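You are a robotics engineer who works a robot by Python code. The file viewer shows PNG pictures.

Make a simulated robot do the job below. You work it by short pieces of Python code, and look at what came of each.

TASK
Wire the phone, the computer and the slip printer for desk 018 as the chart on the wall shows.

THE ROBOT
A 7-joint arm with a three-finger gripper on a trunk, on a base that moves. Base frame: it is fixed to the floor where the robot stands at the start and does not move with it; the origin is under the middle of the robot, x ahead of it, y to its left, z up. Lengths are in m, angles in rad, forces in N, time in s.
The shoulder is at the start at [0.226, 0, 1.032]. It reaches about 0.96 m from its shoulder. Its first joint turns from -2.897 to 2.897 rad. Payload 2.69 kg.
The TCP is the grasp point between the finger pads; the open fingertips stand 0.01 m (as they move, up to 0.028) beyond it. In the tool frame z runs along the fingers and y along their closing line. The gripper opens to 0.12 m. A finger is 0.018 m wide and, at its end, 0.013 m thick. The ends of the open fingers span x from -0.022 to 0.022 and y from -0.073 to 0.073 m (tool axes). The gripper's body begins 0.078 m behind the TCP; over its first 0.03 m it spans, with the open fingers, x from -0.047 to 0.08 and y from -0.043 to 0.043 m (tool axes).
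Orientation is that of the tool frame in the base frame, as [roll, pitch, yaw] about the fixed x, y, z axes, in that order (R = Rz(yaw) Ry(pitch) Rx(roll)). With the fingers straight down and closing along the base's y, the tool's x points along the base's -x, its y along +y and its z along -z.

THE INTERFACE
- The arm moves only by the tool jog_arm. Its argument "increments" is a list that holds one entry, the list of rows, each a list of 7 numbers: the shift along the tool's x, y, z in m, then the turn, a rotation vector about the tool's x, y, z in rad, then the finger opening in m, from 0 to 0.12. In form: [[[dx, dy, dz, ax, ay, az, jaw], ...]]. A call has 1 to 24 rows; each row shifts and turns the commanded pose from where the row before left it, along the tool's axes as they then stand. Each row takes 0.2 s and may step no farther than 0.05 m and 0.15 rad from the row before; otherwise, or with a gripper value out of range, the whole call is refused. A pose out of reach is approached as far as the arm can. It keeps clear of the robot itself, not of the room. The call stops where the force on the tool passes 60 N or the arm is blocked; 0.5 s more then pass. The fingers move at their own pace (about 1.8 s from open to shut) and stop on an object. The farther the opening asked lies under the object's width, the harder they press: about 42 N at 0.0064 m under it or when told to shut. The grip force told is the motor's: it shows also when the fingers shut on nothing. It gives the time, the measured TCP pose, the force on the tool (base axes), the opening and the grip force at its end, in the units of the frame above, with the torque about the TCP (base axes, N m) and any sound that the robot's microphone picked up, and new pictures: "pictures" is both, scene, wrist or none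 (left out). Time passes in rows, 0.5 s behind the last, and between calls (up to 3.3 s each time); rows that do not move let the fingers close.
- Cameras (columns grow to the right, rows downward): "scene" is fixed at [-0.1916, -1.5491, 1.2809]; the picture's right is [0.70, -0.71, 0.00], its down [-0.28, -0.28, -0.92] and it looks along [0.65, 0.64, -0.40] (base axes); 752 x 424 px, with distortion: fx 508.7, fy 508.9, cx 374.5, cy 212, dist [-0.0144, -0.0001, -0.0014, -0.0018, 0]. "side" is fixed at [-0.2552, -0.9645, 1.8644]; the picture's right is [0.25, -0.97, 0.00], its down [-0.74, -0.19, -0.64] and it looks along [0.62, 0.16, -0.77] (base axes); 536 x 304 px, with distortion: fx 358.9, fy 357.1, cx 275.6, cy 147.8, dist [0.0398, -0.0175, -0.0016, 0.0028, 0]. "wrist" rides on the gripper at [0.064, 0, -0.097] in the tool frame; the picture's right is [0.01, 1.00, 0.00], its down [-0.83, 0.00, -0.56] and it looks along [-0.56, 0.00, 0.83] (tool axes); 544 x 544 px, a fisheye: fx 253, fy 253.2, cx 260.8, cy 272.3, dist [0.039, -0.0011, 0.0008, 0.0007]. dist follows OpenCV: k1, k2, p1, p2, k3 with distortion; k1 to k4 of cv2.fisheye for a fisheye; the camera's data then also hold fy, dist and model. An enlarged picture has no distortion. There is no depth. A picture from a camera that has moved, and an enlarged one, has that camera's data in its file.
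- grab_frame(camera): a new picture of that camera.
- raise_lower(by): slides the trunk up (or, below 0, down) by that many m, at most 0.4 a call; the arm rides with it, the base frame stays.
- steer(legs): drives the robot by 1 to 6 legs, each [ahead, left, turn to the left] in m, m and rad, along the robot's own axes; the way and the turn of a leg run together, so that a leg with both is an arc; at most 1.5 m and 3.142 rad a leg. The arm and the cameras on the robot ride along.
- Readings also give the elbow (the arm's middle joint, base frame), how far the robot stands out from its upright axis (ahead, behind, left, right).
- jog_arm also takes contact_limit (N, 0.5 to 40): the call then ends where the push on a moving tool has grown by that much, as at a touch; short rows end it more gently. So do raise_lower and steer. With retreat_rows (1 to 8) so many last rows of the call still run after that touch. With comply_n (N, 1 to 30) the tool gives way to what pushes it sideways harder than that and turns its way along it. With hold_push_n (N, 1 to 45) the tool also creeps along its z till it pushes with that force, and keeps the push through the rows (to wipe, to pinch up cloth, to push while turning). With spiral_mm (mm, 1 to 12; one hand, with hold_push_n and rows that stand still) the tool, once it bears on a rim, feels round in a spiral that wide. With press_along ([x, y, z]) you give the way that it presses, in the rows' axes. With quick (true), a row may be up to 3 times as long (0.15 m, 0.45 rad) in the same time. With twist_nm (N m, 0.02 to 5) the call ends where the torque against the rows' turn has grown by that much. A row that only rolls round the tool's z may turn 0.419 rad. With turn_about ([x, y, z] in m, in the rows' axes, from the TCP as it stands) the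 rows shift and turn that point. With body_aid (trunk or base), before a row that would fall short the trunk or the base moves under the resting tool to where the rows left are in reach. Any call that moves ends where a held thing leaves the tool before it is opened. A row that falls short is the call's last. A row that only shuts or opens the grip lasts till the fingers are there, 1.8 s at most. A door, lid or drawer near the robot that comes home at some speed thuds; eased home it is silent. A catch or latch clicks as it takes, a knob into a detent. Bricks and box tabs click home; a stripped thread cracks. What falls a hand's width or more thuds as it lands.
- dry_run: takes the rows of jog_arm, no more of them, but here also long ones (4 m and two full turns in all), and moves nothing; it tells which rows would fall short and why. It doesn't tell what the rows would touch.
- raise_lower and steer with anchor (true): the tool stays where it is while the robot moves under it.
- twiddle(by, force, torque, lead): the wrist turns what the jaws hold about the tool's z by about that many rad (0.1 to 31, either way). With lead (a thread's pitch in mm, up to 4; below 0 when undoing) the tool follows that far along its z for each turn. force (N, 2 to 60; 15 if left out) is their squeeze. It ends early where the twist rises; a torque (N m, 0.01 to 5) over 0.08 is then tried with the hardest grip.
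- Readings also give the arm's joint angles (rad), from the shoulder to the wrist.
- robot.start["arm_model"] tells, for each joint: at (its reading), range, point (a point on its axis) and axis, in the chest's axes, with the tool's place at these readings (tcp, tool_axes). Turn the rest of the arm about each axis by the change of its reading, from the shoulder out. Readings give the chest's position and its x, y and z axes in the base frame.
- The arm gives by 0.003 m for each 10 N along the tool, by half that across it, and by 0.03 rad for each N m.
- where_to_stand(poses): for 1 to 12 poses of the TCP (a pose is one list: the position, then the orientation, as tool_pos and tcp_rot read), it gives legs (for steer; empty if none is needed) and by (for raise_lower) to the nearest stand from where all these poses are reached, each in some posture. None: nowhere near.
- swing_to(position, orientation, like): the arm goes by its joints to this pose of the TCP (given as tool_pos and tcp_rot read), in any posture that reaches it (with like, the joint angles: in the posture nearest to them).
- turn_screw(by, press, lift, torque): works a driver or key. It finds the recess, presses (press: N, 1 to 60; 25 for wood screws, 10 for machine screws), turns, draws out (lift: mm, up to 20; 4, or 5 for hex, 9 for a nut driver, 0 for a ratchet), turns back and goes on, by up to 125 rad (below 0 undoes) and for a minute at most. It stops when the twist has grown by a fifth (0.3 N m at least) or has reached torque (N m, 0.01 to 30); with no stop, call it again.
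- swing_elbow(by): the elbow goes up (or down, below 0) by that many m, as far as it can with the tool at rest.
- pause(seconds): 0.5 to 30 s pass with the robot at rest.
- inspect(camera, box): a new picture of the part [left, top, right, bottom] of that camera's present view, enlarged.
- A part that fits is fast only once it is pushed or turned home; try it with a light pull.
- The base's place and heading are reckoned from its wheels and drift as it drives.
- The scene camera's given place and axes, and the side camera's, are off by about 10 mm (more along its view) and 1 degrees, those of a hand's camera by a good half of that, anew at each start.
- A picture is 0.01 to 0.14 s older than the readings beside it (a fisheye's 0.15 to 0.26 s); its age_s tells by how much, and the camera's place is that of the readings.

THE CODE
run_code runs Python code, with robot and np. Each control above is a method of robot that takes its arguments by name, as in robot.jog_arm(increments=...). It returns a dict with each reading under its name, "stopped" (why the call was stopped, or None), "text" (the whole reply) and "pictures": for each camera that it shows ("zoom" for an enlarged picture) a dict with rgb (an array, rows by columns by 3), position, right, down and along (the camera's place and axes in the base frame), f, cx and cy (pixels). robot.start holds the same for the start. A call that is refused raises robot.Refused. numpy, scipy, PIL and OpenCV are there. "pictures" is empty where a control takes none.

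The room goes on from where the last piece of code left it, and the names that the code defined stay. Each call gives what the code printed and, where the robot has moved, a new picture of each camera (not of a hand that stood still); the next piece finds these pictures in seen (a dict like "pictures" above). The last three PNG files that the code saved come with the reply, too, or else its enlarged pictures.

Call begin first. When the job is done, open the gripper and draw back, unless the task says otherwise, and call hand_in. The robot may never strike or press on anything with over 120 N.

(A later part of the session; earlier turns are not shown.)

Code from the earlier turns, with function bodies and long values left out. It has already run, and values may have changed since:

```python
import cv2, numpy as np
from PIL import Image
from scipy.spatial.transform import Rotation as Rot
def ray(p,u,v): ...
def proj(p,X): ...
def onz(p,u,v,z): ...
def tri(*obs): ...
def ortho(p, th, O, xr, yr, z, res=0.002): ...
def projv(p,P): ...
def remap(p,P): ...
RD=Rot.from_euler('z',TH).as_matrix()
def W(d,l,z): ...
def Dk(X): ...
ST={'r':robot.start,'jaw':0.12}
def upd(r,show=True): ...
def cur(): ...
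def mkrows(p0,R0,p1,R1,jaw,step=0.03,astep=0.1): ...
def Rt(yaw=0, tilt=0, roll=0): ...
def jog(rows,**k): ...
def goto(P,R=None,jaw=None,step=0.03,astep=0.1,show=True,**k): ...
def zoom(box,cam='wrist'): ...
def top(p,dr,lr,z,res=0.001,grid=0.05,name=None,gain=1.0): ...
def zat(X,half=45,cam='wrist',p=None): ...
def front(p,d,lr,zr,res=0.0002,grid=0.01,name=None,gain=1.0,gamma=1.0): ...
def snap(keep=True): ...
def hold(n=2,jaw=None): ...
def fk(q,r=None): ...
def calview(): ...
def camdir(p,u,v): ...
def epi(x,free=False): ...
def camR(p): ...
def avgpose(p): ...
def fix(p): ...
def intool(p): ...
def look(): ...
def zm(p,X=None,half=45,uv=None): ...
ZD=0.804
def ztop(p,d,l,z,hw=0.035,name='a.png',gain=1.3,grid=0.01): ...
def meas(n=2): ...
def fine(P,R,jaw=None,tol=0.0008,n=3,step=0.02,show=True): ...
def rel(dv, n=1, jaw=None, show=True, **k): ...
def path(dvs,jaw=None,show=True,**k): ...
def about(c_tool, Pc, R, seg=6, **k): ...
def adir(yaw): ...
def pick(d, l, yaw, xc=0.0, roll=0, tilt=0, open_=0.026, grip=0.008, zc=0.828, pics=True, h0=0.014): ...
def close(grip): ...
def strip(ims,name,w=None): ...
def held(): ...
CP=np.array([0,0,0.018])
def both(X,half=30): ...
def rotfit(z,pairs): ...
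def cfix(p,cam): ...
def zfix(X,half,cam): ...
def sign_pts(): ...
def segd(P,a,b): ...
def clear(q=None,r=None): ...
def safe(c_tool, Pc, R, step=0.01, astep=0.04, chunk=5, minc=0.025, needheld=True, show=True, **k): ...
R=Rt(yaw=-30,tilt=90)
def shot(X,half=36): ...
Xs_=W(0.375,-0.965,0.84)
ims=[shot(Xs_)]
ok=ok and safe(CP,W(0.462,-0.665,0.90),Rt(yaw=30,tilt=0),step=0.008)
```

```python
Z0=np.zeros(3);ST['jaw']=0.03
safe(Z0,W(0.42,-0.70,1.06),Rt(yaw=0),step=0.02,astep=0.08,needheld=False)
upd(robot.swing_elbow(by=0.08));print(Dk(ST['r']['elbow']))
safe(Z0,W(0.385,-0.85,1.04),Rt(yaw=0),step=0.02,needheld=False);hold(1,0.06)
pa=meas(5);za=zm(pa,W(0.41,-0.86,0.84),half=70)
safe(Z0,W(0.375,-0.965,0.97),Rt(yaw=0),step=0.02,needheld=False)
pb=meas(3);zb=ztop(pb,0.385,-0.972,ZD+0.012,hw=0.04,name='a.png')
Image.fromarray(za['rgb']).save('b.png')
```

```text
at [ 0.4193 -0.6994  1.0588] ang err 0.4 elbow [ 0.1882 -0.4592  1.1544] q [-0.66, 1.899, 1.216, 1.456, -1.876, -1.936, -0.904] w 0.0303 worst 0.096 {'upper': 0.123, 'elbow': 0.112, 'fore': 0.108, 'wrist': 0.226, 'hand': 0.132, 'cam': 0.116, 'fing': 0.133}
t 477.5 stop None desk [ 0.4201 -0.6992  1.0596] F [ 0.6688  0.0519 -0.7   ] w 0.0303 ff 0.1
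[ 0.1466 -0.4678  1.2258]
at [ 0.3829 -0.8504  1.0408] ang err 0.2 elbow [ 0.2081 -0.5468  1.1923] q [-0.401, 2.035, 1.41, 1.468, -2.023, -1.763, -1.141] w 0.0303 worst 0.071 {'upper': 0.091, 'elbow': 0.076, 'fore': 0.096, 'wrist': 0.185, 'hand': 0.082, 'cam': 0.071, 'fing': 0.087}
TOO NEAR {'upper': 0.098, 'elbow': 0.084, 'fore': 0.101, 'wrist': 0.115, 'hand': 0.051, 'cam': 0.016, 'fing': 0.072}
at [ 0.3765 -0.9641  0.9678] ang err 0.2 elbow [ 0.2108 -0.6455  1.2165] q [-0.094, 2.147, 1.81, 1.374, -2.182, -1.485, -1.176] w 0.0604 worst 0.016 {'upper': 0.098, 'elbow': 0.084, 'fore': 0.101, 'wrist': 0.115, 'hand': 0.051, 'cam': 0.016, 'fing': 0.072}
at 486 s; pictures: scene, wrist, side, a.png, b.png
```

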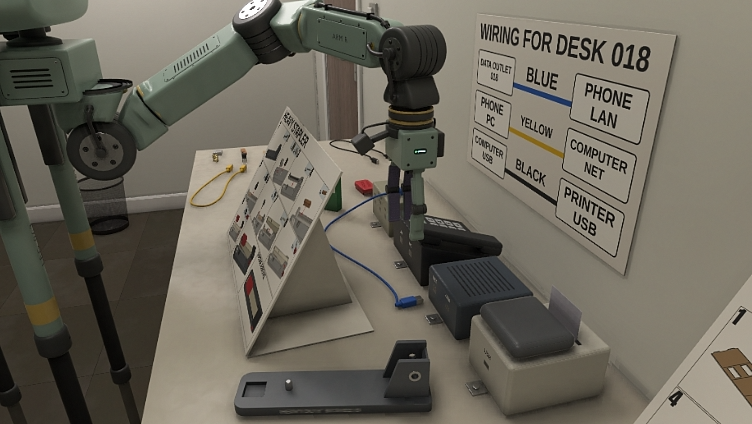

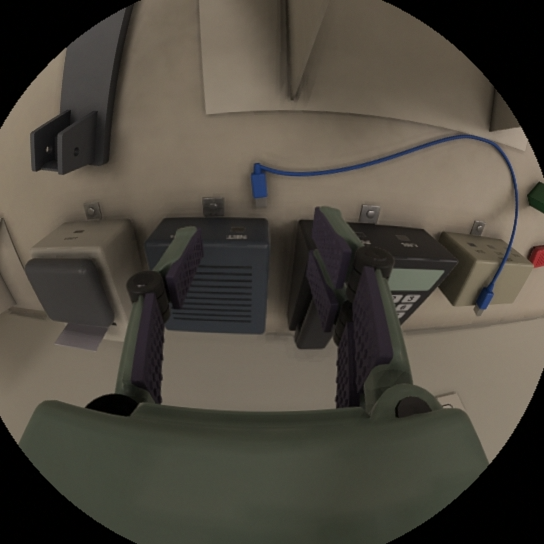

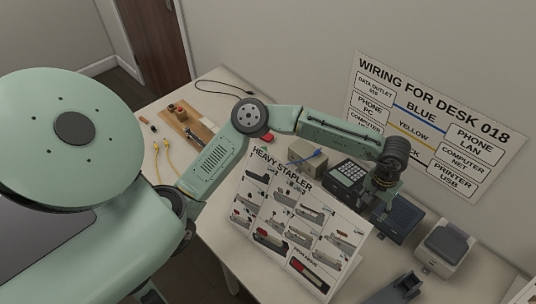

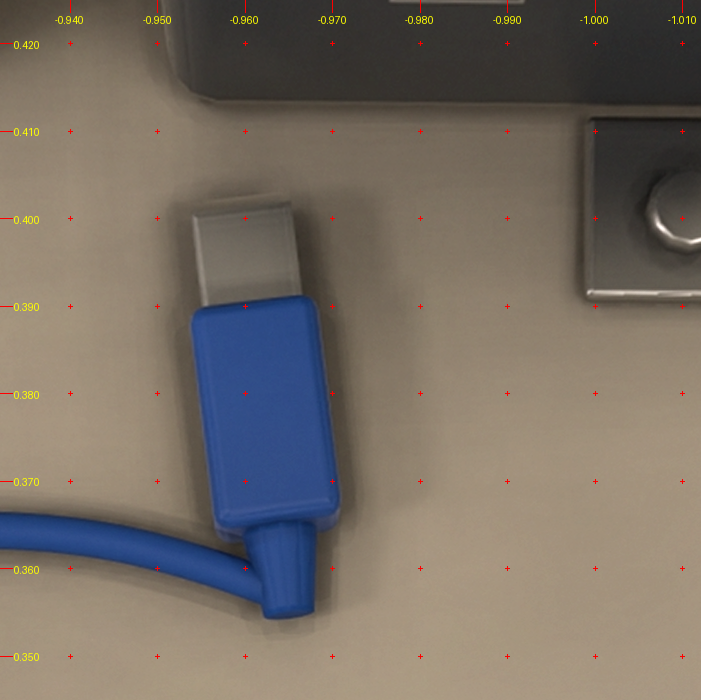

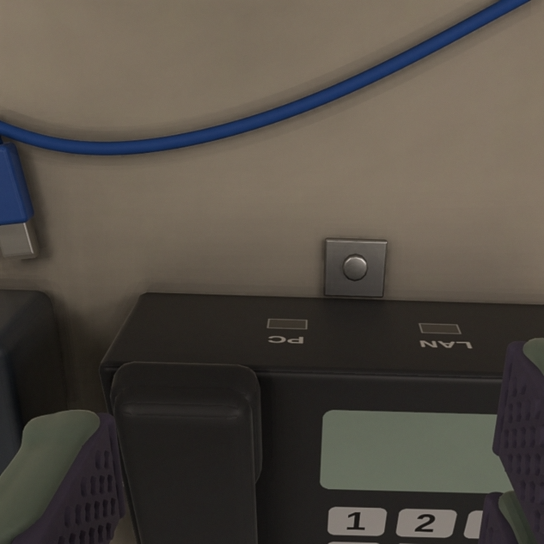

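```python
def rows_about(c_tool,Pc,R,n):
    p0,R0=cur();c0=p0+R0@c_tool;rv=Rot.from_matrix(R0.T@R).as_rotvec();rows=[];pp,Rp=p0,R0
    for i in range(1,n+1):
        Ri=R0@Rot.from_rotvec(rv*i/n).as_matrix();pi=c0+(Pc-c0)*i/n-Ri@c_tool
        rows+=mkrows(pp,Rp,pi,Ri,ST['jaw'],0.05,0.15);pp,Rp=pi,Ri
    return rows
hold(8,0.005)
ok=safe(Z0,W(0.378,-0.963,0.92),Rt(yaw=6),step=0.01,needheld=False,minc=0.01)
ok=ok and safe(Z0,W(0.373,-0.963,0.86),Rt(yaw=6),step=0.01,needheld=False,minc=0.01)
p=fine(W(0.373,-0.9628,0.848),Rt(yaw=6),step=0.005);print(clear())
Image.fromarray(zm(p,uv=(261,240),half=70)['rgb']).save('a.png')
Image.fromarray(zfix(W(0.37,-0.96,0.92),70,'scene')['rgb']).save('b.png')
```

```text
at [ 0.3767 -0.9635  0.9211] ang err 0.2 elbow [ 0.2114 -0.6523  1.2158] q [-0.079, 2.15, 1.934, 1.433, -2.215, -1.353, -1.269] w 0.0053 worst 0.034 {'upper': 0.096, 'elbow': 0.081, 'fore': 0.078, 'wrist': 0.081, 'hand': 0.053, 'cam': 0.034, 'fing': 0.074}
at [ 0.3744 -0.9629  0.8595] ang err 0.1 elbow [ 0.2127 -0.662   1.2091] q [-0.033, 2.147, 2.087, 1.496, -2.241, -1.19, -1.271] w 0.0053 worst 0.034 {'upper': 0.092, 'elbow': 0.076, 'fore': 0.043, 'wrist': 0.048, 'hand': 0.049, 'cam': 0.039, 'fing': 0.054}
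fine [ 0.3727 -0.9628  0.8473] err [ 0.3356 -0.0426  0.7476] [0.1514 0.0242 0.0169] F [-0.3035 -0.0191  0.    ] w 0.0053
{'upper': 0.065, 'elbow': 0.047, 'fore': 0.034, 'wrist': 0.046, 'hand': 0.049, 'cam': 0.037, 'fing': 0.052}
at 499 s; pictures: scene, wrist, side, a.png, b.png
```

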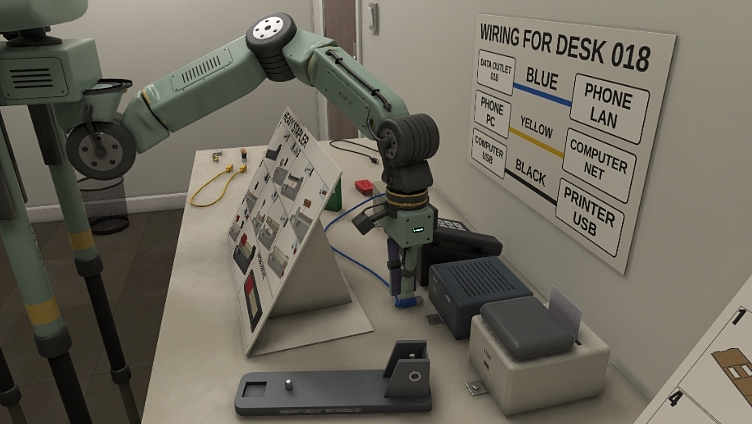

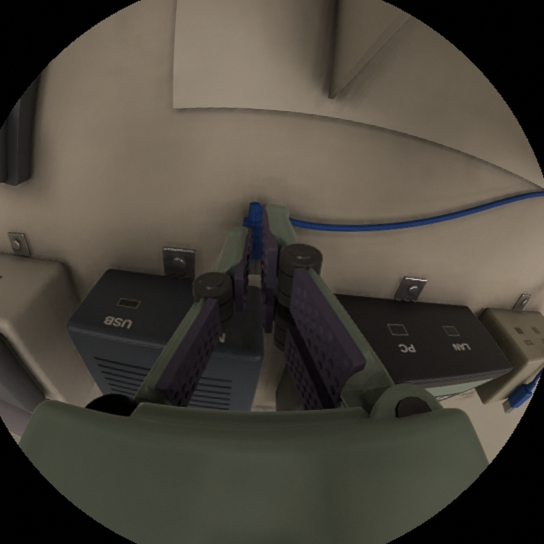

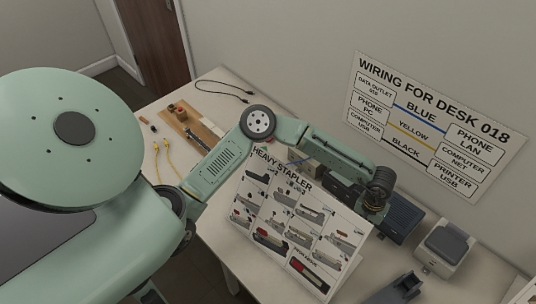

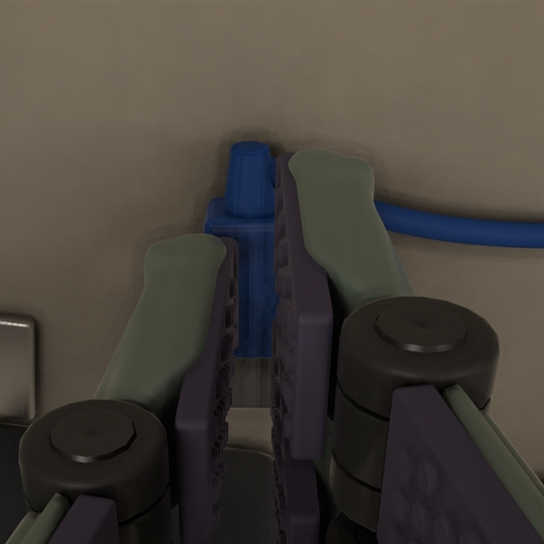

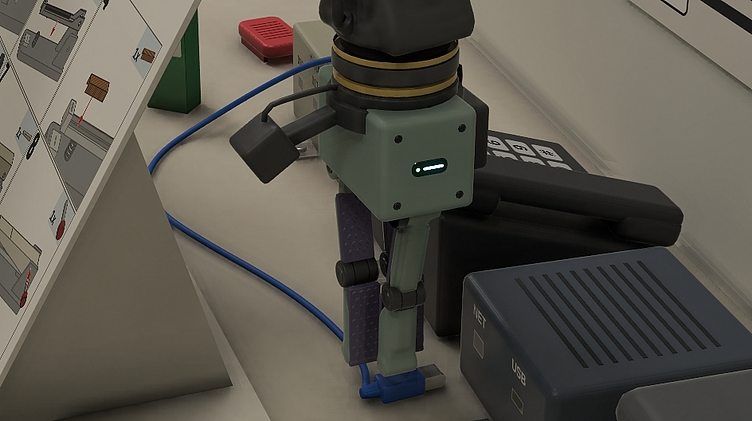

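```python
def elbow_up(thr=0.05,show=False):
    c=clear()
    if min(c['upper'],c['elbow'],c['fore'])<thr and ST['r']['elbow'][2]<1.215:
        r=upd(robot.swing_elbow(by=float(min(0.06,1.228-ST['r']['elbow'][2]))),False)
        if show: print('elbow up',Dk(r['elbow']),clear())
elbow_up(0.06,True)
r=rel([0,0,-0.015],10,contact_limit=3);print(clear())
elbow_up(0.06,True)
pz=cur()[0][2]
ct=np.array([0.017,0,0])
rows=rows_about(ct,cur()[0]+cur()[1]@ct+RD@[-0.012,0,0],Rt(yaw=0),5)
r=upd(robot.jog_arm(increments=[[[0,0,0,0,0,0,0.005]]*3+rows],hold_push_n=3));print(clear())
p=look();Image.fromarray(zm(p,uv=(261,240),half=70)['rgb']).save('a.png')
rows=rows_about(ct,cur()[0]+cur()[1]@ct+RD@[0.012,0.004,0],Rt(yaw=-70),16)
r=upd(robot.jog_arm(increments=[rows],hold_push_n=3));print(clear())
p=look();Image.fromarray(zm(p,uv=(261,240),half=70)['rgb']).save('b.png')
```

```text
elbow up [ 0.2149 -0.6596  1.2093] {'upper': 0.09, 'elbow': 0.074, 'fore': 0.037, 'wrist': 0.044, 'hand': 0.048, 'cam': 0.037, 'fing': 0.051}
t 501.8 stop stopped in row 9: the force on the tool changed by as much as was asked; the commanded pose now lies on the row's line, as far along as the tool got desk [ 0.3733 -0.964   0.8389] F [-0.2399 -0.3774  1.2   ] w 0.0053 ff 0.1
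{'upper': 0.051, 'elbow': 0.034, 'fore': 0.026, 'wrist': 0.043, 'hand': 0.048, 'cam': 0.034, 'fing': 0.049}
elbow up [ 0.2143 -0.6636  1.2048] {'upper': 0.089, 'elbow': 0.073, 'fore': 0.033, 'wrist': 0.044, 'hand': 0.049, 'cam': 0.035, 'fing': 0.049}
t 504.9 stop None desk [ 0.36   -0.9659  0.8387] F [ 0.8752 -0.8741  3.1   ] w 0.0041 ff 0.1
{'upper': 0.089, 'elbow': 0.073, 'fore': 0.027, 'wrist': 0.032, 'hand': 0.036, 'cam': 0.022, 'fing': 0.038}
t 508.5 stop None desk [ 0.362  -0.9768  0.8389] F [0.7707 1.6297 3.4   ] w 0.0049 ff 0.1
{'upper': 0.037, 'elbow': 0.018, 'fore': 0.019, 'wrist': 0.031, 'hand': 0.036, 'cam': 0.063, 'fing': 0.044}
at 508 s; pictures: scene, wrist, side, a.png, b.png
```

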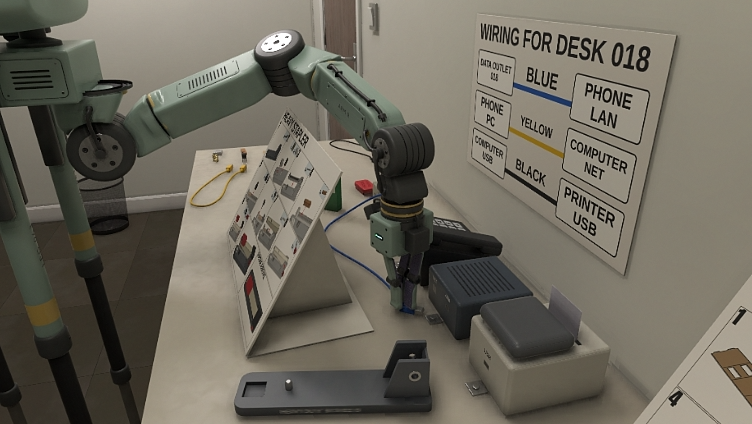

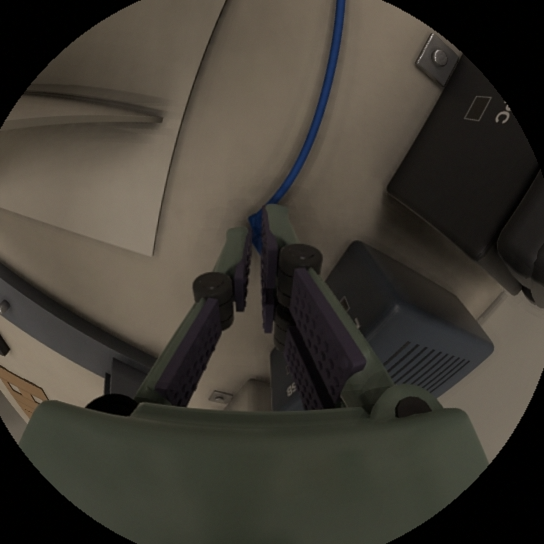

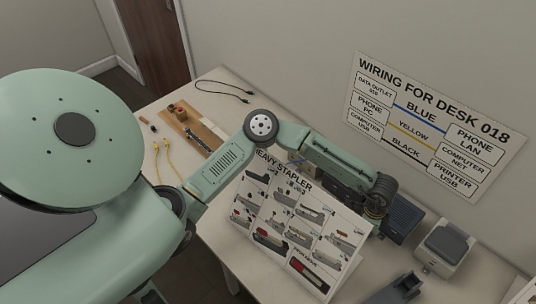

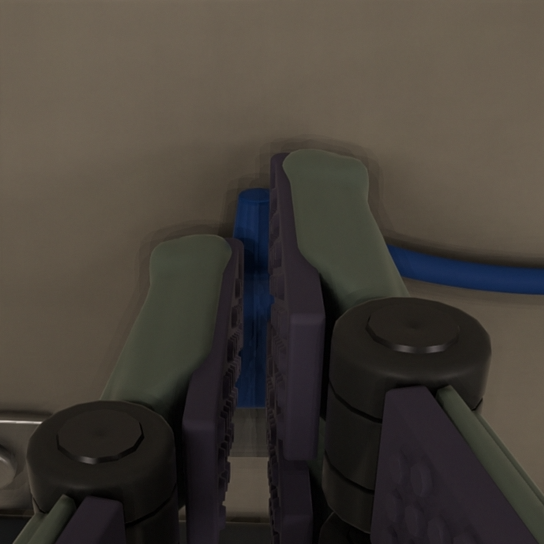

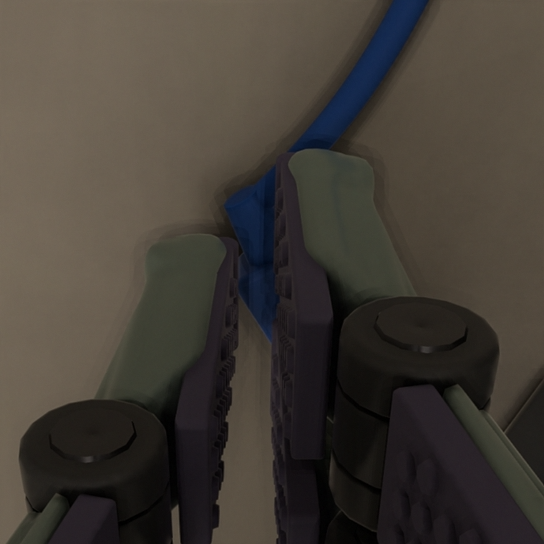

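```python
elbow_up(0.06,True)
def rel(dv,n=1,jaw=None,show=True,chunk=6,**k):
    if jaw is not None: ST['jaw']=jaw
    v=cur()[1].T@RD@np.array(dv,float)/n
    rows=[[*map(float,v),0,0,0,ST['jaw']]]*n
    for i in range(0,n,chunk):
        r=upd(robot.jog_arm(increments=[rows[i:i+chunk]],**k),False)
        if r['stopped']: break
        if i+chunk<n: elbow_up(0.045)
    if show: upd(r);print('   clear',min(clear().items(),key=lambda a:a[1]))
    return r
def fine(P,R,jaw=None,tol=0.0008,n=3,step=0.02,show=True):
    if jaw is not None: ST['jaw']=jaw
    if not safe(Z0,np.array(P),R,step=step,astep=0.08,needheld=False,minc=0.008,show=False): raise RuntimeError('stopped')
    for i in range(n):
        p=meas();e=P-p['P'];er=Rot.from_matrix(R@p['R'].T).as_rotvec()
        if np.linalg.norm(e)<tol and np.linalg.norm(er)<0.005: break
        if i==n-1: break
        upd(robot.jog_arm(increments=[mkrows(p['P'],p['R'],P,R,ST['jaw'])]),False)
    if show: print('fine',Dk(p['P']),'err',RD.T@e*1000,np.degrees(RD.T@er),'F',RD.T@np.array(ST['r'].get('mean force',ST['r']['wrist_force'])),'w',ST['r']['width'],min(clear().items(),key=lambda a:a[1]))
    return p
rel([0,0,0.012],3);rel([0.01,0,0.03],3);hold(6,0.034)
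elbow_up(0.06,True)
p=meas(2);zz=ztop(p,0.365,-0.975,ZD+0.012,hw=0.035,name='a.png')
```

```text
elbow up [ 0.2169 -0.6743  1.2041] {'upper': 0.09, 'elbow': 0.073, 'fore': 0.026, 'wrist': 0.03, 'hand': 0.035, 'cam': 0.062, 'fing': 0.043}
t 510.2 stop None desk [ 0.3613 -0.9764  0.8493] F [ 0.1545 -0.2572  0.7   ] w 0.0049 ff 0.1
   clear ('fore', 0.031)
t 511.2 stop None desk [ 0.371  -0.9767  0.8813] F [ 0.4293 -0.9087  0.2   ] w 0.0049 ff 0.1
   clear ('hand', 0.044)
elbow up [ 0.2123 -0.6671  1.2101] {'upper': 0.097, 'elbow': 0.082, 'fore': 0.054, 'wrist': 0.052, 'hand': 0.044, 'cam': 0.075, 'fing': 0.061}
at 514 s; pictures: scene, wrist, side, a.png
```

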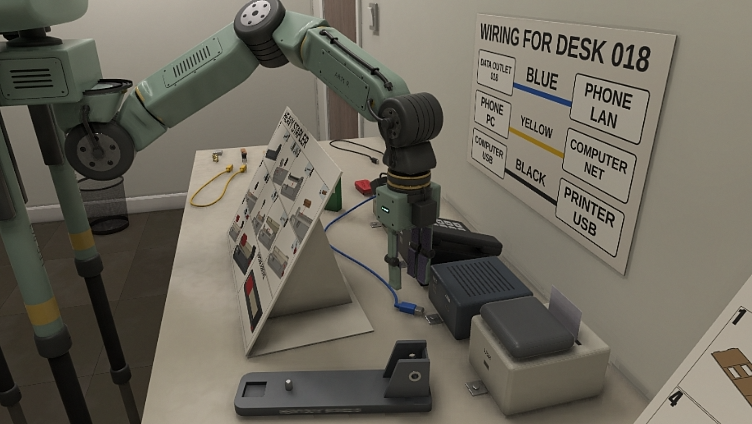

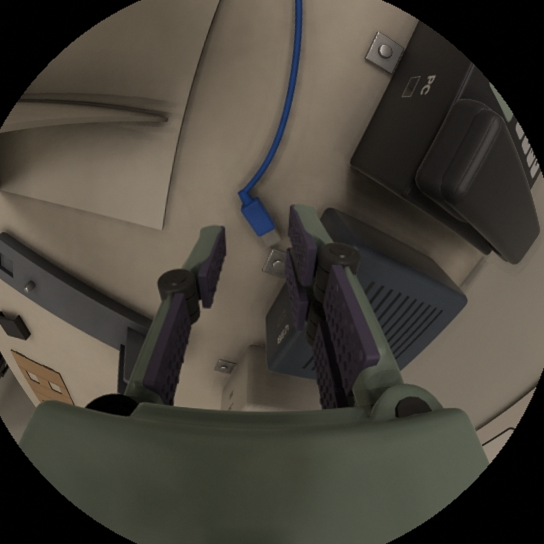

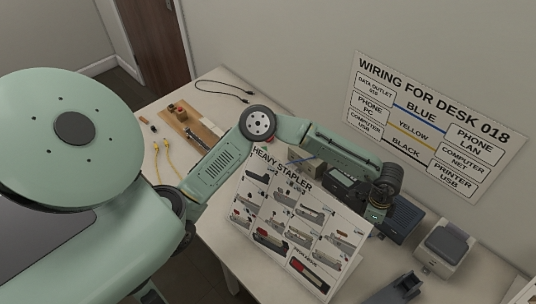

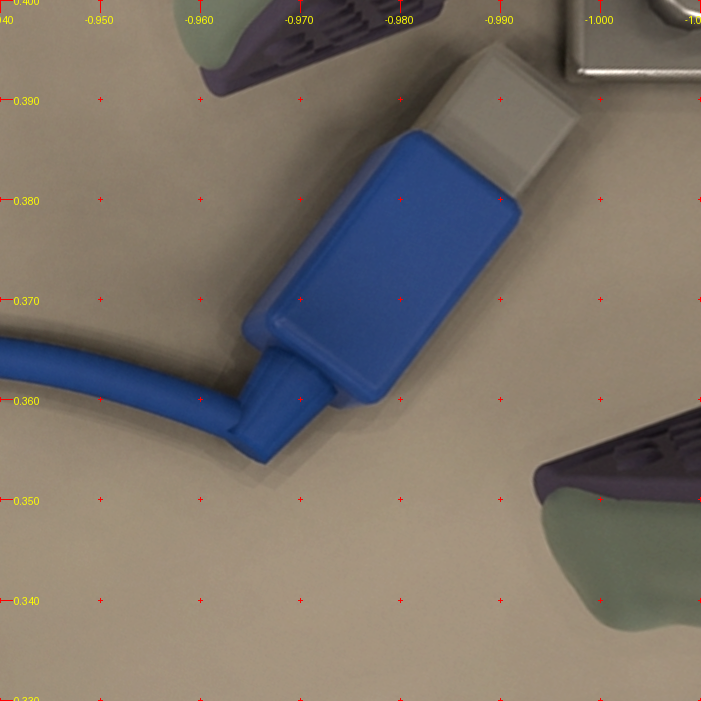

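```python
hold(3,0.022)
yaw=-38;R=Rt(yaw=yaw);Pc=np.array([0.3735,-0.9793,0])+0.001*adir(yaw)
p=fine(W(Pc[0],Pc[1],0.875),R,n=2,step=0.01)
p=fine(W(Pc[0],Pc[1],0.846),R,step=0.008)
Image.fromarray(zm(p,uv=(261,260),half=90)['rgb']).save('a.png')
Image.fromarray(zfix(W(0.39,-0.98,0.85),40,'scene')['rgb']).save('b.png')
```

```text
fine [ 0.3748 -0.9789  0.8755] err [-0.5081 -1.0223 -0.506 ] [ 0.1881 -0.003   0.0887] F [ 0.096   0.0344 -0.17  ] w 0.0224 ('hand', 0.05)
fine [ 0.3738 -0.9801  0.8466] err [ 0.4615  0.1962 -0.6205] [ 0.0384 -0.1282  0.124 ] F [ 0.2384 -0.0667 -0.22  ] w 0.0224 ('fore', 0.038)
at 524 s; pictures: scene, wrist, side, a.png, b.png
```

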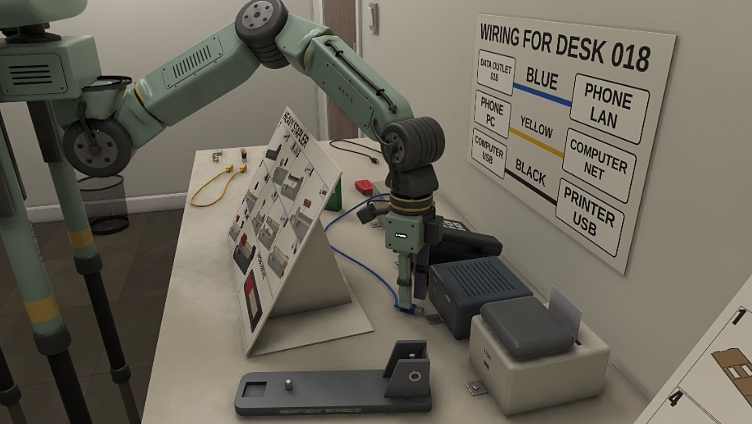

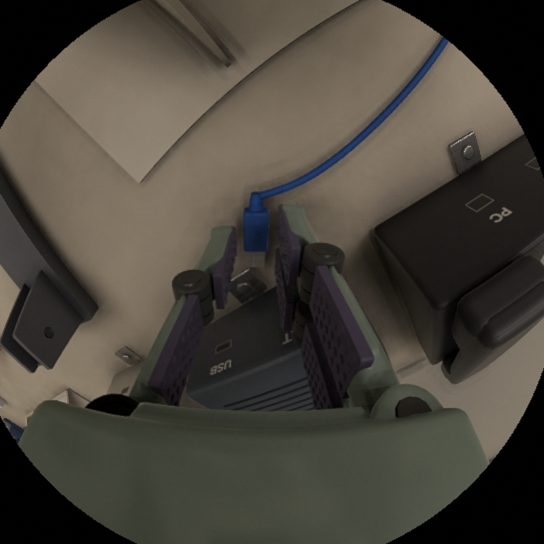

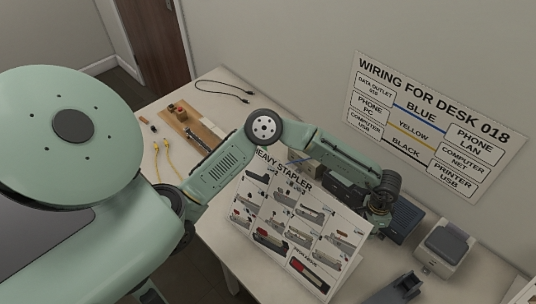

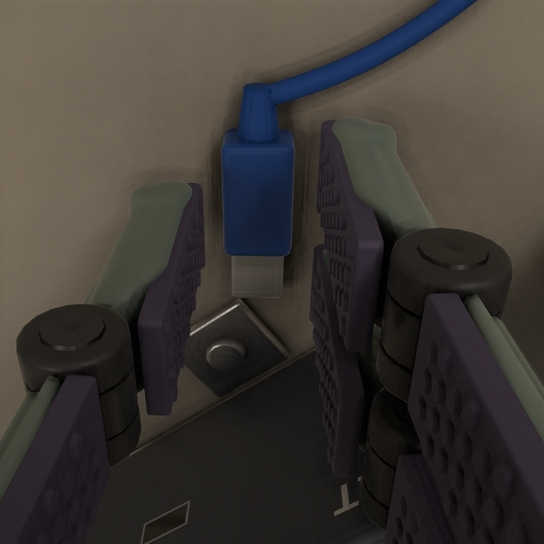

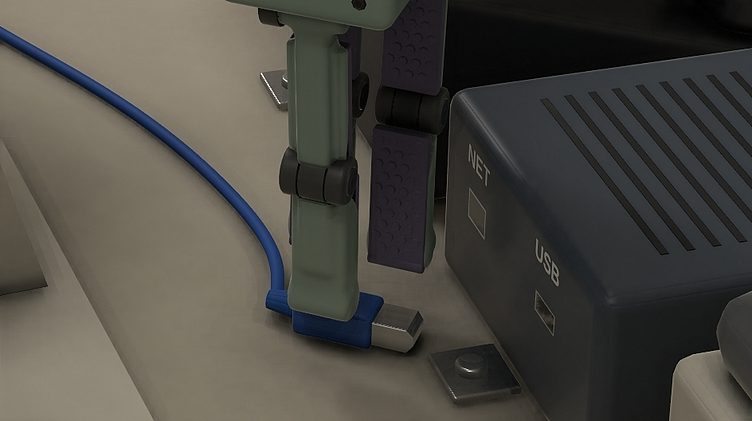

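```python
r=rel([0,0,-0.024],16,contact_limit=3.5,chunk=4)
zt=Dk(cur()[0])[2];print(zt)
p=look();Image.fromarray(zm(p,uv=(261,240),half=70)['rgb']).save('a.png')
if zt<0.8305:
    close(0.012);elbow_up(0.045)
    rel([0,0,0.006],3);rel([-0.004,0,0.02],5);p=meas(4);upd(ST['r'])
    Image.fromarray(zm(p,uv=(261,240),half=70)['rgb']).save('b.png')
    Image.fromarray(zfix(W(0.38,-0.98,0.85),40,'scene')['rgb']).save('c.png')
```

```text
t 531.3 stop stopped in row 3: the force on the tool changed by as much as was asked; the commanded pose now lies on the row's line, as far along as the tool got desk [ 0.3735 -0.9786  0.8278] F [-0.3429 -0.206  -0.1   ] w 0.0219 ff 0.0
   clear ('fore', 0.027)
0.8277999999999999
t 533.0 stop None desk [ 0.3735 -0.9786  0.8277] F [0.0511 0.4974 0.4   ] w 0.015 ff 15.5
t 534.5 stop None desk [ 0.3739 -0.9791  0.8336] F [-0.2233  0.5658 -0.3   ] w 0.015 ff 15.2
   clear ('fore', 0.03)
t 535.8 stop None desk [ 0.371  -0.9792  0.8539] F [ 0.2233 -0.5658  0.3   ] w 0.015 ff 15.3
   clear ('fore', 0.037)
t 536.6 stop None desk [ 0.3709 -0.9792  0.8536] F [ 0.4462 -0.5485 -0.3   ] w 0.015 ff 14.7
at 537 s; pictures: scene, wrist, side, a.png, b.png, c.png
```

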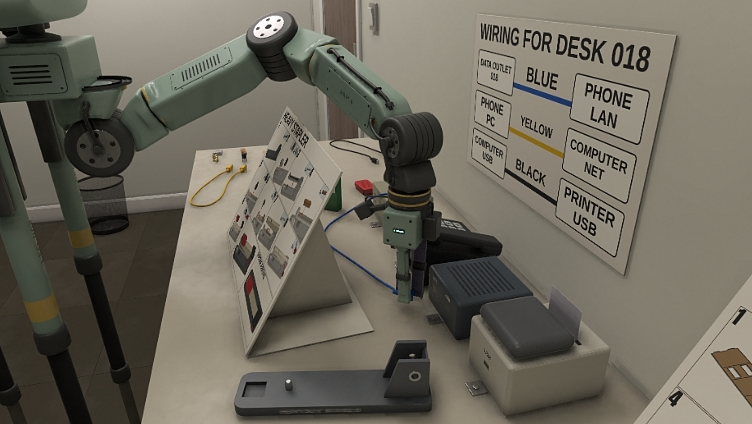

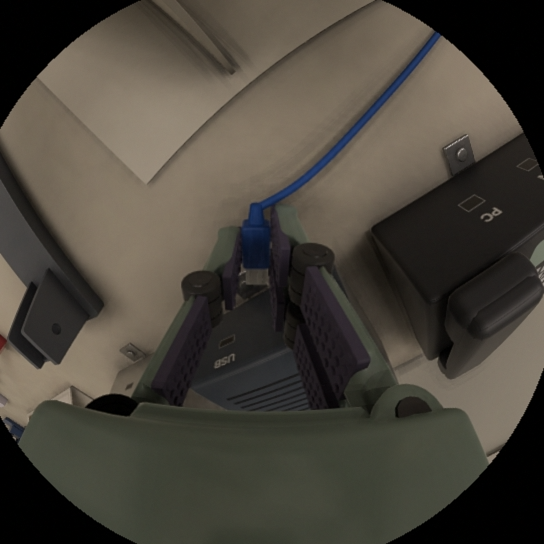

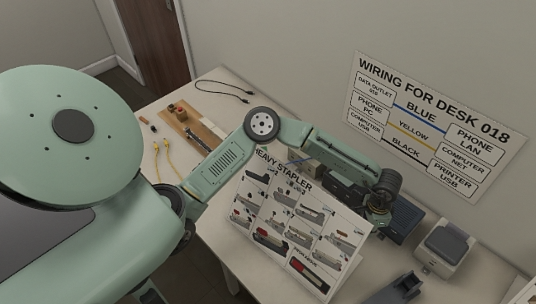

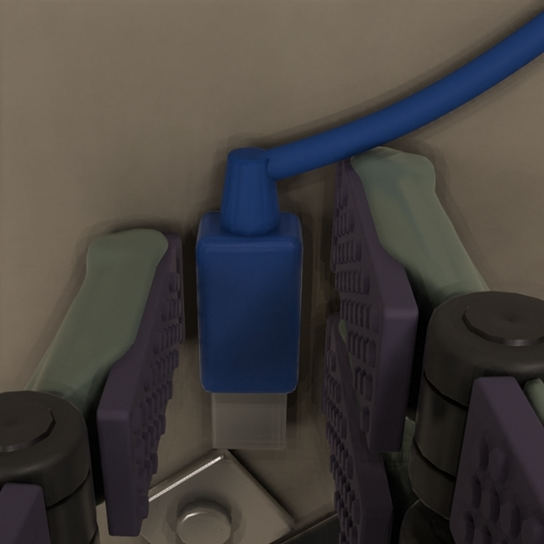

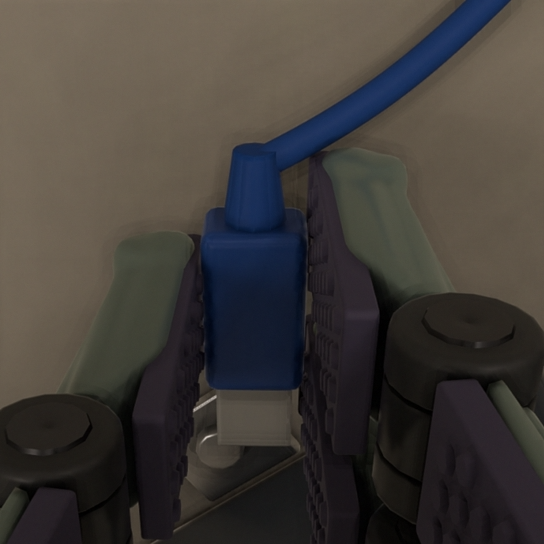

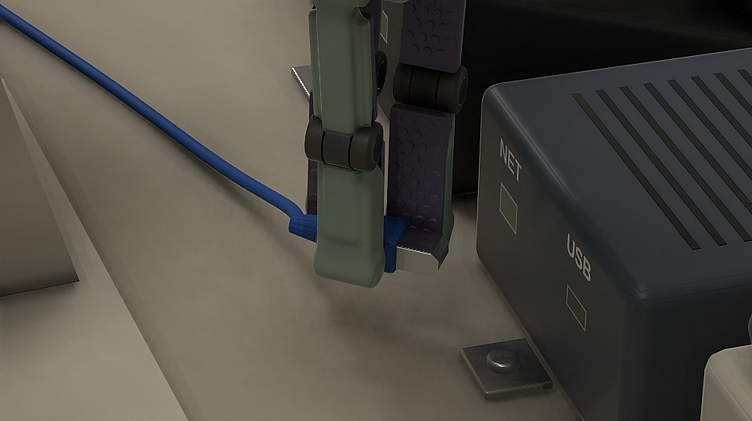

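```python
CP=np.array([0,0,0.020])
ok=safe(CP,W(0.385,-0.96,0.95),Rt(yaw=-38),step=0.012,minc=0.01)
ok=ok and safe(CP,W(0.42,-0.88,1.08),Rt(yaw=-35,tilt=15),step=0.012)
ok=ok and safe(CP,W(0.45,-0.78,1.22),Rt(yaw=-25,tilt=50),step=0.012)
ims=[shot(W(0.42,-0.72,0.97),90)]
ok=ok and safe(CP,W(0.46,-0.70,1.40),Rt(yaw=-15,tilt=85),step=0.012)
ims.append(shot(W(0.42,-0.72,0.97),90))
ok=ok and safe(CP,W(0.46,-0.68,1.53),Rt(yaw=-15,tilt=90),step=0.008)
upd(robot.pause(seconds=3),False)
ims.append(shot(W(0.42,-0.72,0.97),90))
strip(ims,'a.png')
strip([shot(W(0.46,-0.68,0.94)),cv2.resize(zfix(W(0.46,-0.68,0.94),26,'side')['rgb'][:,116:420],(421,421),interpolation=cv2.INTER_CUBIC)],'b.png')
```

```text
at [ 0.3845 -0.958   0.9499] ang err 0.3 elbow [ 0.2167 -0.6391  1.2042] q [-0.112, 2.1, 1.763, 1.356, -2.129, -1.517, -0.508] w 0.015 worst 0.042 {'upper': 0.088, 'elbow': 0.073, 'fore': 0.095, 'wrist': 0.122, 'hand': 0.06, 'cam': 0.042, 'fing': 0.081}
at [ 0.42   -0.8817  1.0805] ang err 0.4 elbow [ 0.2129 -0.5469  1.1912] q [-0.394, 1.991, 1.237, 1.449, -1.827, -1.707, -0.553] w 0.015 worst 0.06 {'upper': 0.086, 'elbow': 0.07, 'fore': 0.095, 'wrist': 0.221, 'hand': 0.122, 'cam': 0.116, 'fing': 0.12}
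at [ 0.4481 -0.7798  1.2197] ang err 0.4 elbow [ 0.1548 -0.4256  1.1747] q [-0.78, 1.911, 0.862, 1.765, -1.515, -1.478, -0.679] w 0.015 worst 0.093 {'upper': 0.162, 'elbow': 0.158, 'fore': 0.16, 'wrist': 0.258, 'hand': 0.197, 'cam': 0.17, 'fing': 0.208}
at [ 0.4602 -0.7001  1.4013] ang err 0.5 elbow [ 0.1164 -0.3873  1.1793] q [-0.934, 1.911, 0.679, 1.798, -1.141, -1.218, -0.766] w 0.015 worst 0.179 {'upper': 0.192, 'elbow': 0.207, 'fore': 0.211, 'wrist': 0.301, 'hand': 0.3, 'cam': 0.272, 'fing': 0.329}
at [ 0.4625 -0.6801  1.5281] ang err 0.2 elbow [ 0.1425 -0.4417  1.2163] q [-0.744, 2.025, 0.52, 1.445, -1.087, -1.292, -0.534] w 0.015 worst 0.176 {'upper': 0.177, 'elbow': 0.176, 'fore': 0.202, 'wrist': 0.405, 'hand': 0.409, 'cam': 0.385, 'fing': 0.443}
at 564 s; pictures: scene, wrist, side, a.png, b.png
```

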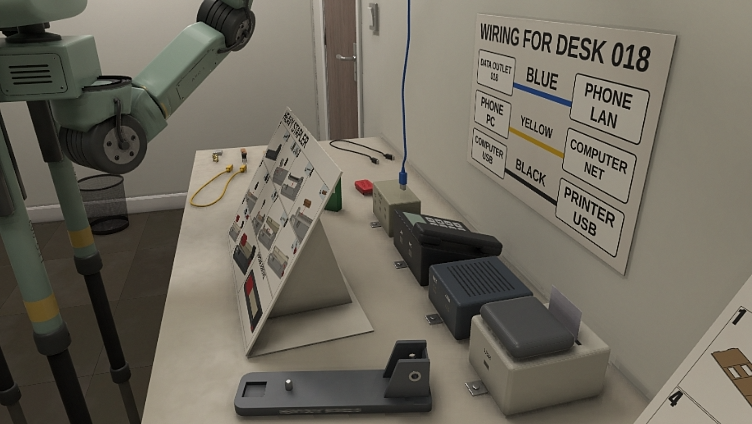

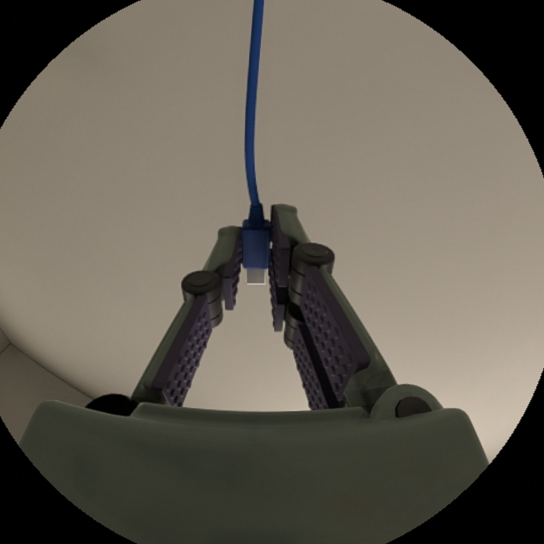

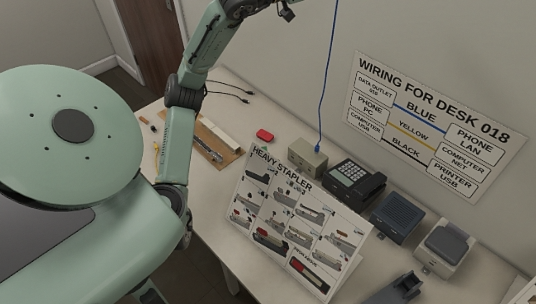

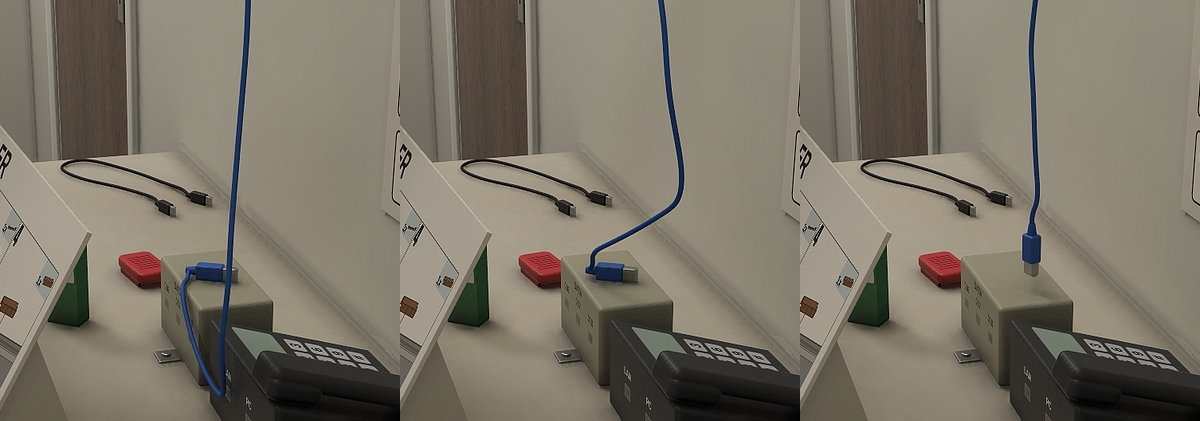

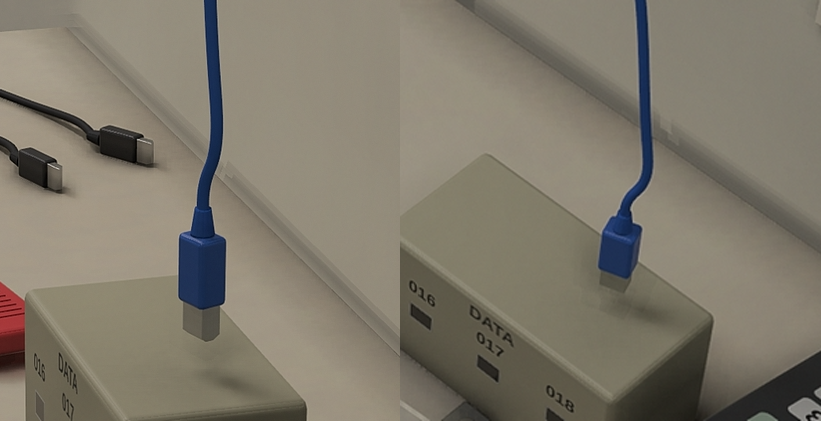

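```python
R=Rt(yaw=-15,tilt=90)
safe(CP,W(0.39,-0.725,1.53),R,step=0.005,show=False);upd(robot.pause(seconds=1.5),False)
safe(CP,W(0.39,-0.725,1.44),R,step=0.008)
upd(robot.pause(seconds=2),False)
Xs_=W(0.37,-0.73,0.84)
ims=[shot(Xs_)]
safe(CP,W(0.39,-0.725,1.429),R,step=0.003,show=False);hold(3)
safe(CP,W(0.362,-0.733,1.427),R,step=0.003);hold(3)
ims.append(shot(Xs_))
safe(CP,W(0.348,-0.737,1.422),R,step=0.002);hold(3)
ims.append(shot(Xs_))
strip(ims,'a.png')
```

```text
at [ 0.3915 -0.7232  1.4418] ang err 0.4 elbow [ 0.1571 -0.4267  1.1661] q [-0.733, 1.861, 0.471, 1.897, -0.965, -1.504, -0.763] w 0.015 worst 0.149 {'upper': 0.156, 'elbow': 0.151, 'fore': 0.174, 'wrist': 0.332, 'hand': 0.323, 'cam': 0.289, 'fing': 0.345}
at [ 0.3628 -0.732   1.426 ] ang err 0.2 elbow [ 0.1613 -0.4254  1.1608] q [-0.738, 1.854, 0.447, 1.991, -0.97, -1.571, -0.829] w 0.015 worst 0.151 {'upper': 0.157, 'elbow': 0.153, 'fore': 0.175, 'wrist': 0.327, 'hand': 0.308, 'cam': 0.274, 'fing': 0.329}
at [ 0.348  -0.7365  1.4228] ang err 0.2 elbow [ 0.1554 -0.4279  1.1666] q [-0.742, 1.864, 0.436, 2.025, -0.983, -1.599, -0.86] w 0.015 worst 0.155 {'upper': 0.159, 'elbow': 0.155, 'fore': 0.178, 'wrist': 0.329, 'hand': 0.305, 'cam': 0.27, 'fing': 0.324}
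at 587 s; pictures: scene, wrist, side, a.png
```

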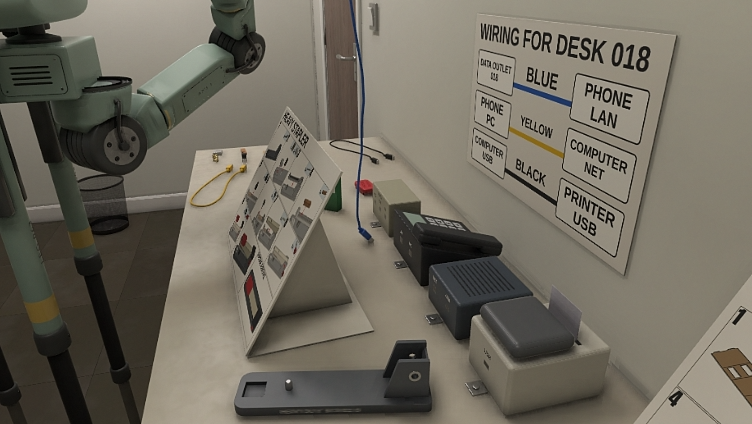

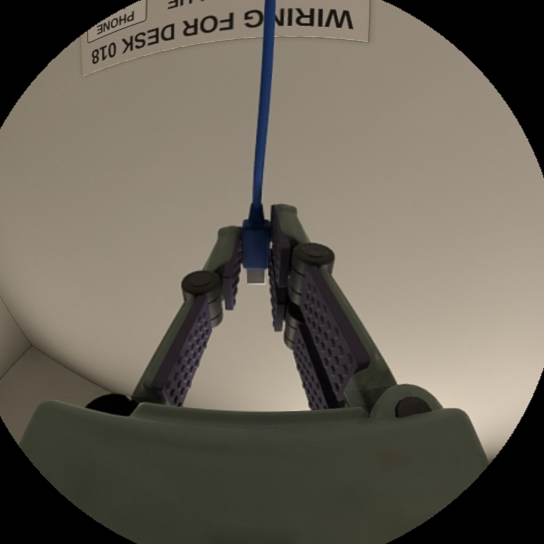

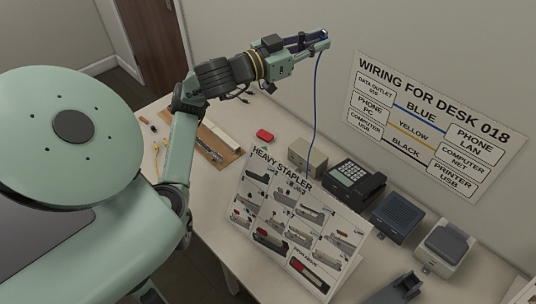

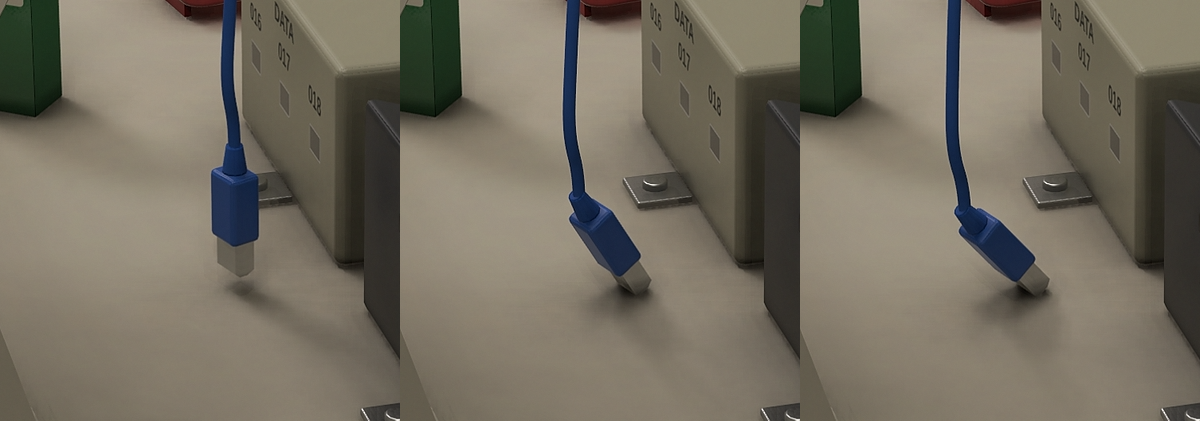

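```python
ok=safe(CP,W(0.338,-0.745,1.385),R,step=0.003,show=False);hold(2)
ims=[shot(Xs_)]
ok=ok and safe(CP,W(0.315,-0.82,1.29),Rt(yaw=-15,tilt=78),step=0.008,show=False)
ok=ok and safe(CP,W(0.33,-0.89,1.19),Rt(yaw=-15,tilt=48),step=0.008)
ims.append(shot(W(0.34,-0.85,0.87),70))
ok=ok and safe(CP,W(0.39,-0.88,1.06),Rt(yaw=-5,tilt=12),step=0.008)
ims.append(shot(W(0.34,-0.85,0.87),70))
strip(ims,'a.png')
```

```text
at [ 0.3301 -0.8889  1.1894] ang err 0.3 elbow [ 0.2032 -0.5285  1.1919] q [-0.433, 1.963, 0.846, 1.969, -1.393, -1.864, -1.25] w 0.015 worst 0.083 {'upper': 0.097, 'elbow': 0.083, 'fore': 0.109, 'wrist': 0.258, 'hand': 0.141, 'cam': 0.144, 'fing': 0.106}
at [ 0.3888 -0.879   1.0593] ang err 0.2 elbow [ 0.2165 -0.555   1.187 ] q [-0.361, 1.998, 1.258, 1.534, -1.805, -1.792, -1.161] w 0.015 worst 0.039 {'upper': 0.083, 'elbow': 0.067, 'fore': 0.092, 'wrist': 0.197, 'hand': 0.088, 'cam': 0.082, 'fing': 0.086}
at 610 s; pictures: scene, wrist, side, a.png
```

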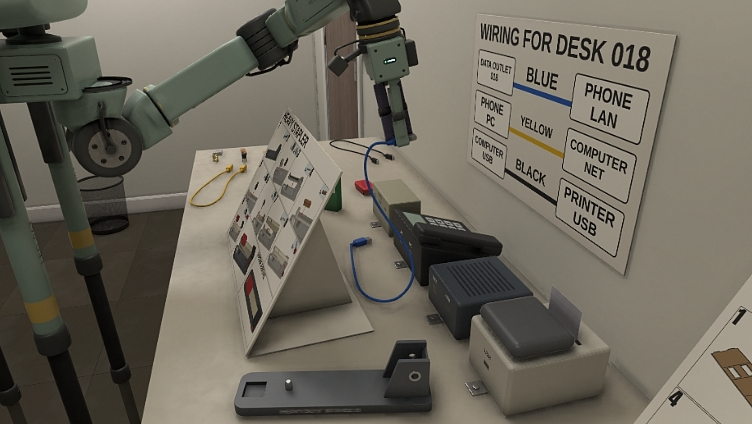

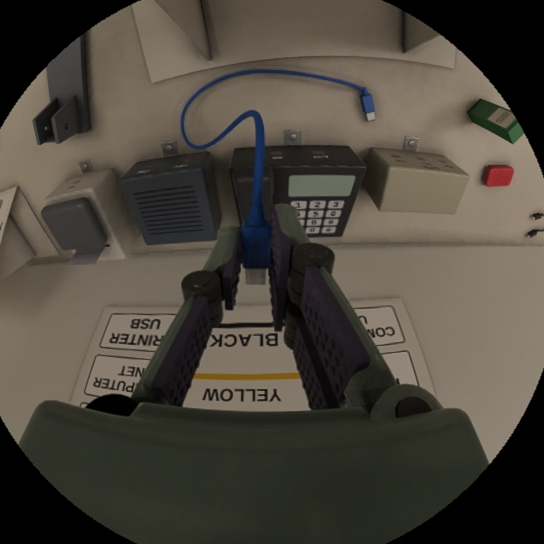

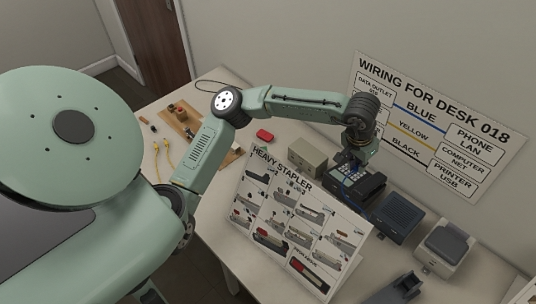

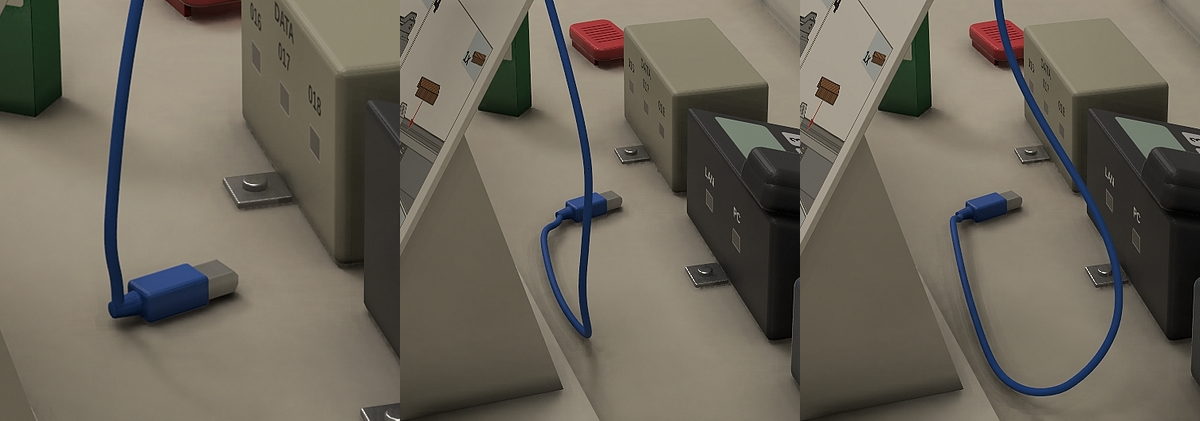

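```python
ok=safe(CP,W(0.385,-0.84,0.96),Rt(yaw=5,tilt=0),step=0.01)
ims=[shot(W(0.34,-0.85,0.87),70)]
ok=ok and safe(CP,W(0.378,-0.805,0.86),Rt(yaw=15),step=0.008,minc=0.012)
p=meas(3);ims.append(shot(W(0.34,-0.85,0.87),70));strip(ims,'a.png')
top(p,(0.25,0.45),(-0.95,-0.65),ZD+0.005,res=0.0004,grid=0.02,name='b.png',gain=1.3)
```

```text
at [ 0.3855 -0.8409  0.9607] ang err 0.2 elbow [ 0.1949 -0.5328  1.2112] q [-0.457, 2.101, 1.606, 1.585, -2.103, -1.534, -1.19] w 0.015 worst 0.038 {'upper': 0.114, 'elbow': 0.101, 'fore': 0.104, 'wrist': 0.137, 'hand': 0.069, 'cam': 0.037, 'fing': 0.089}
at [ 0.3779 -0.8055  0.8594] ang err 0.1 elbow [ 0.1888 -0.5087  1.2092] q [-0.529, 2.1, 1.81, 1.77, -2.07, -1.265, -1.353] w 0.015 worst 0.033 {'upper': 0.121, 'elbow': 0.109, 'fore': 0.056, 'wrist': 0.069, 'hand': 0.064, 'cam': 0.066, 'fing': 0.121}
at 622 s; pictures: scene, wrist, side, a.png, b.png
```

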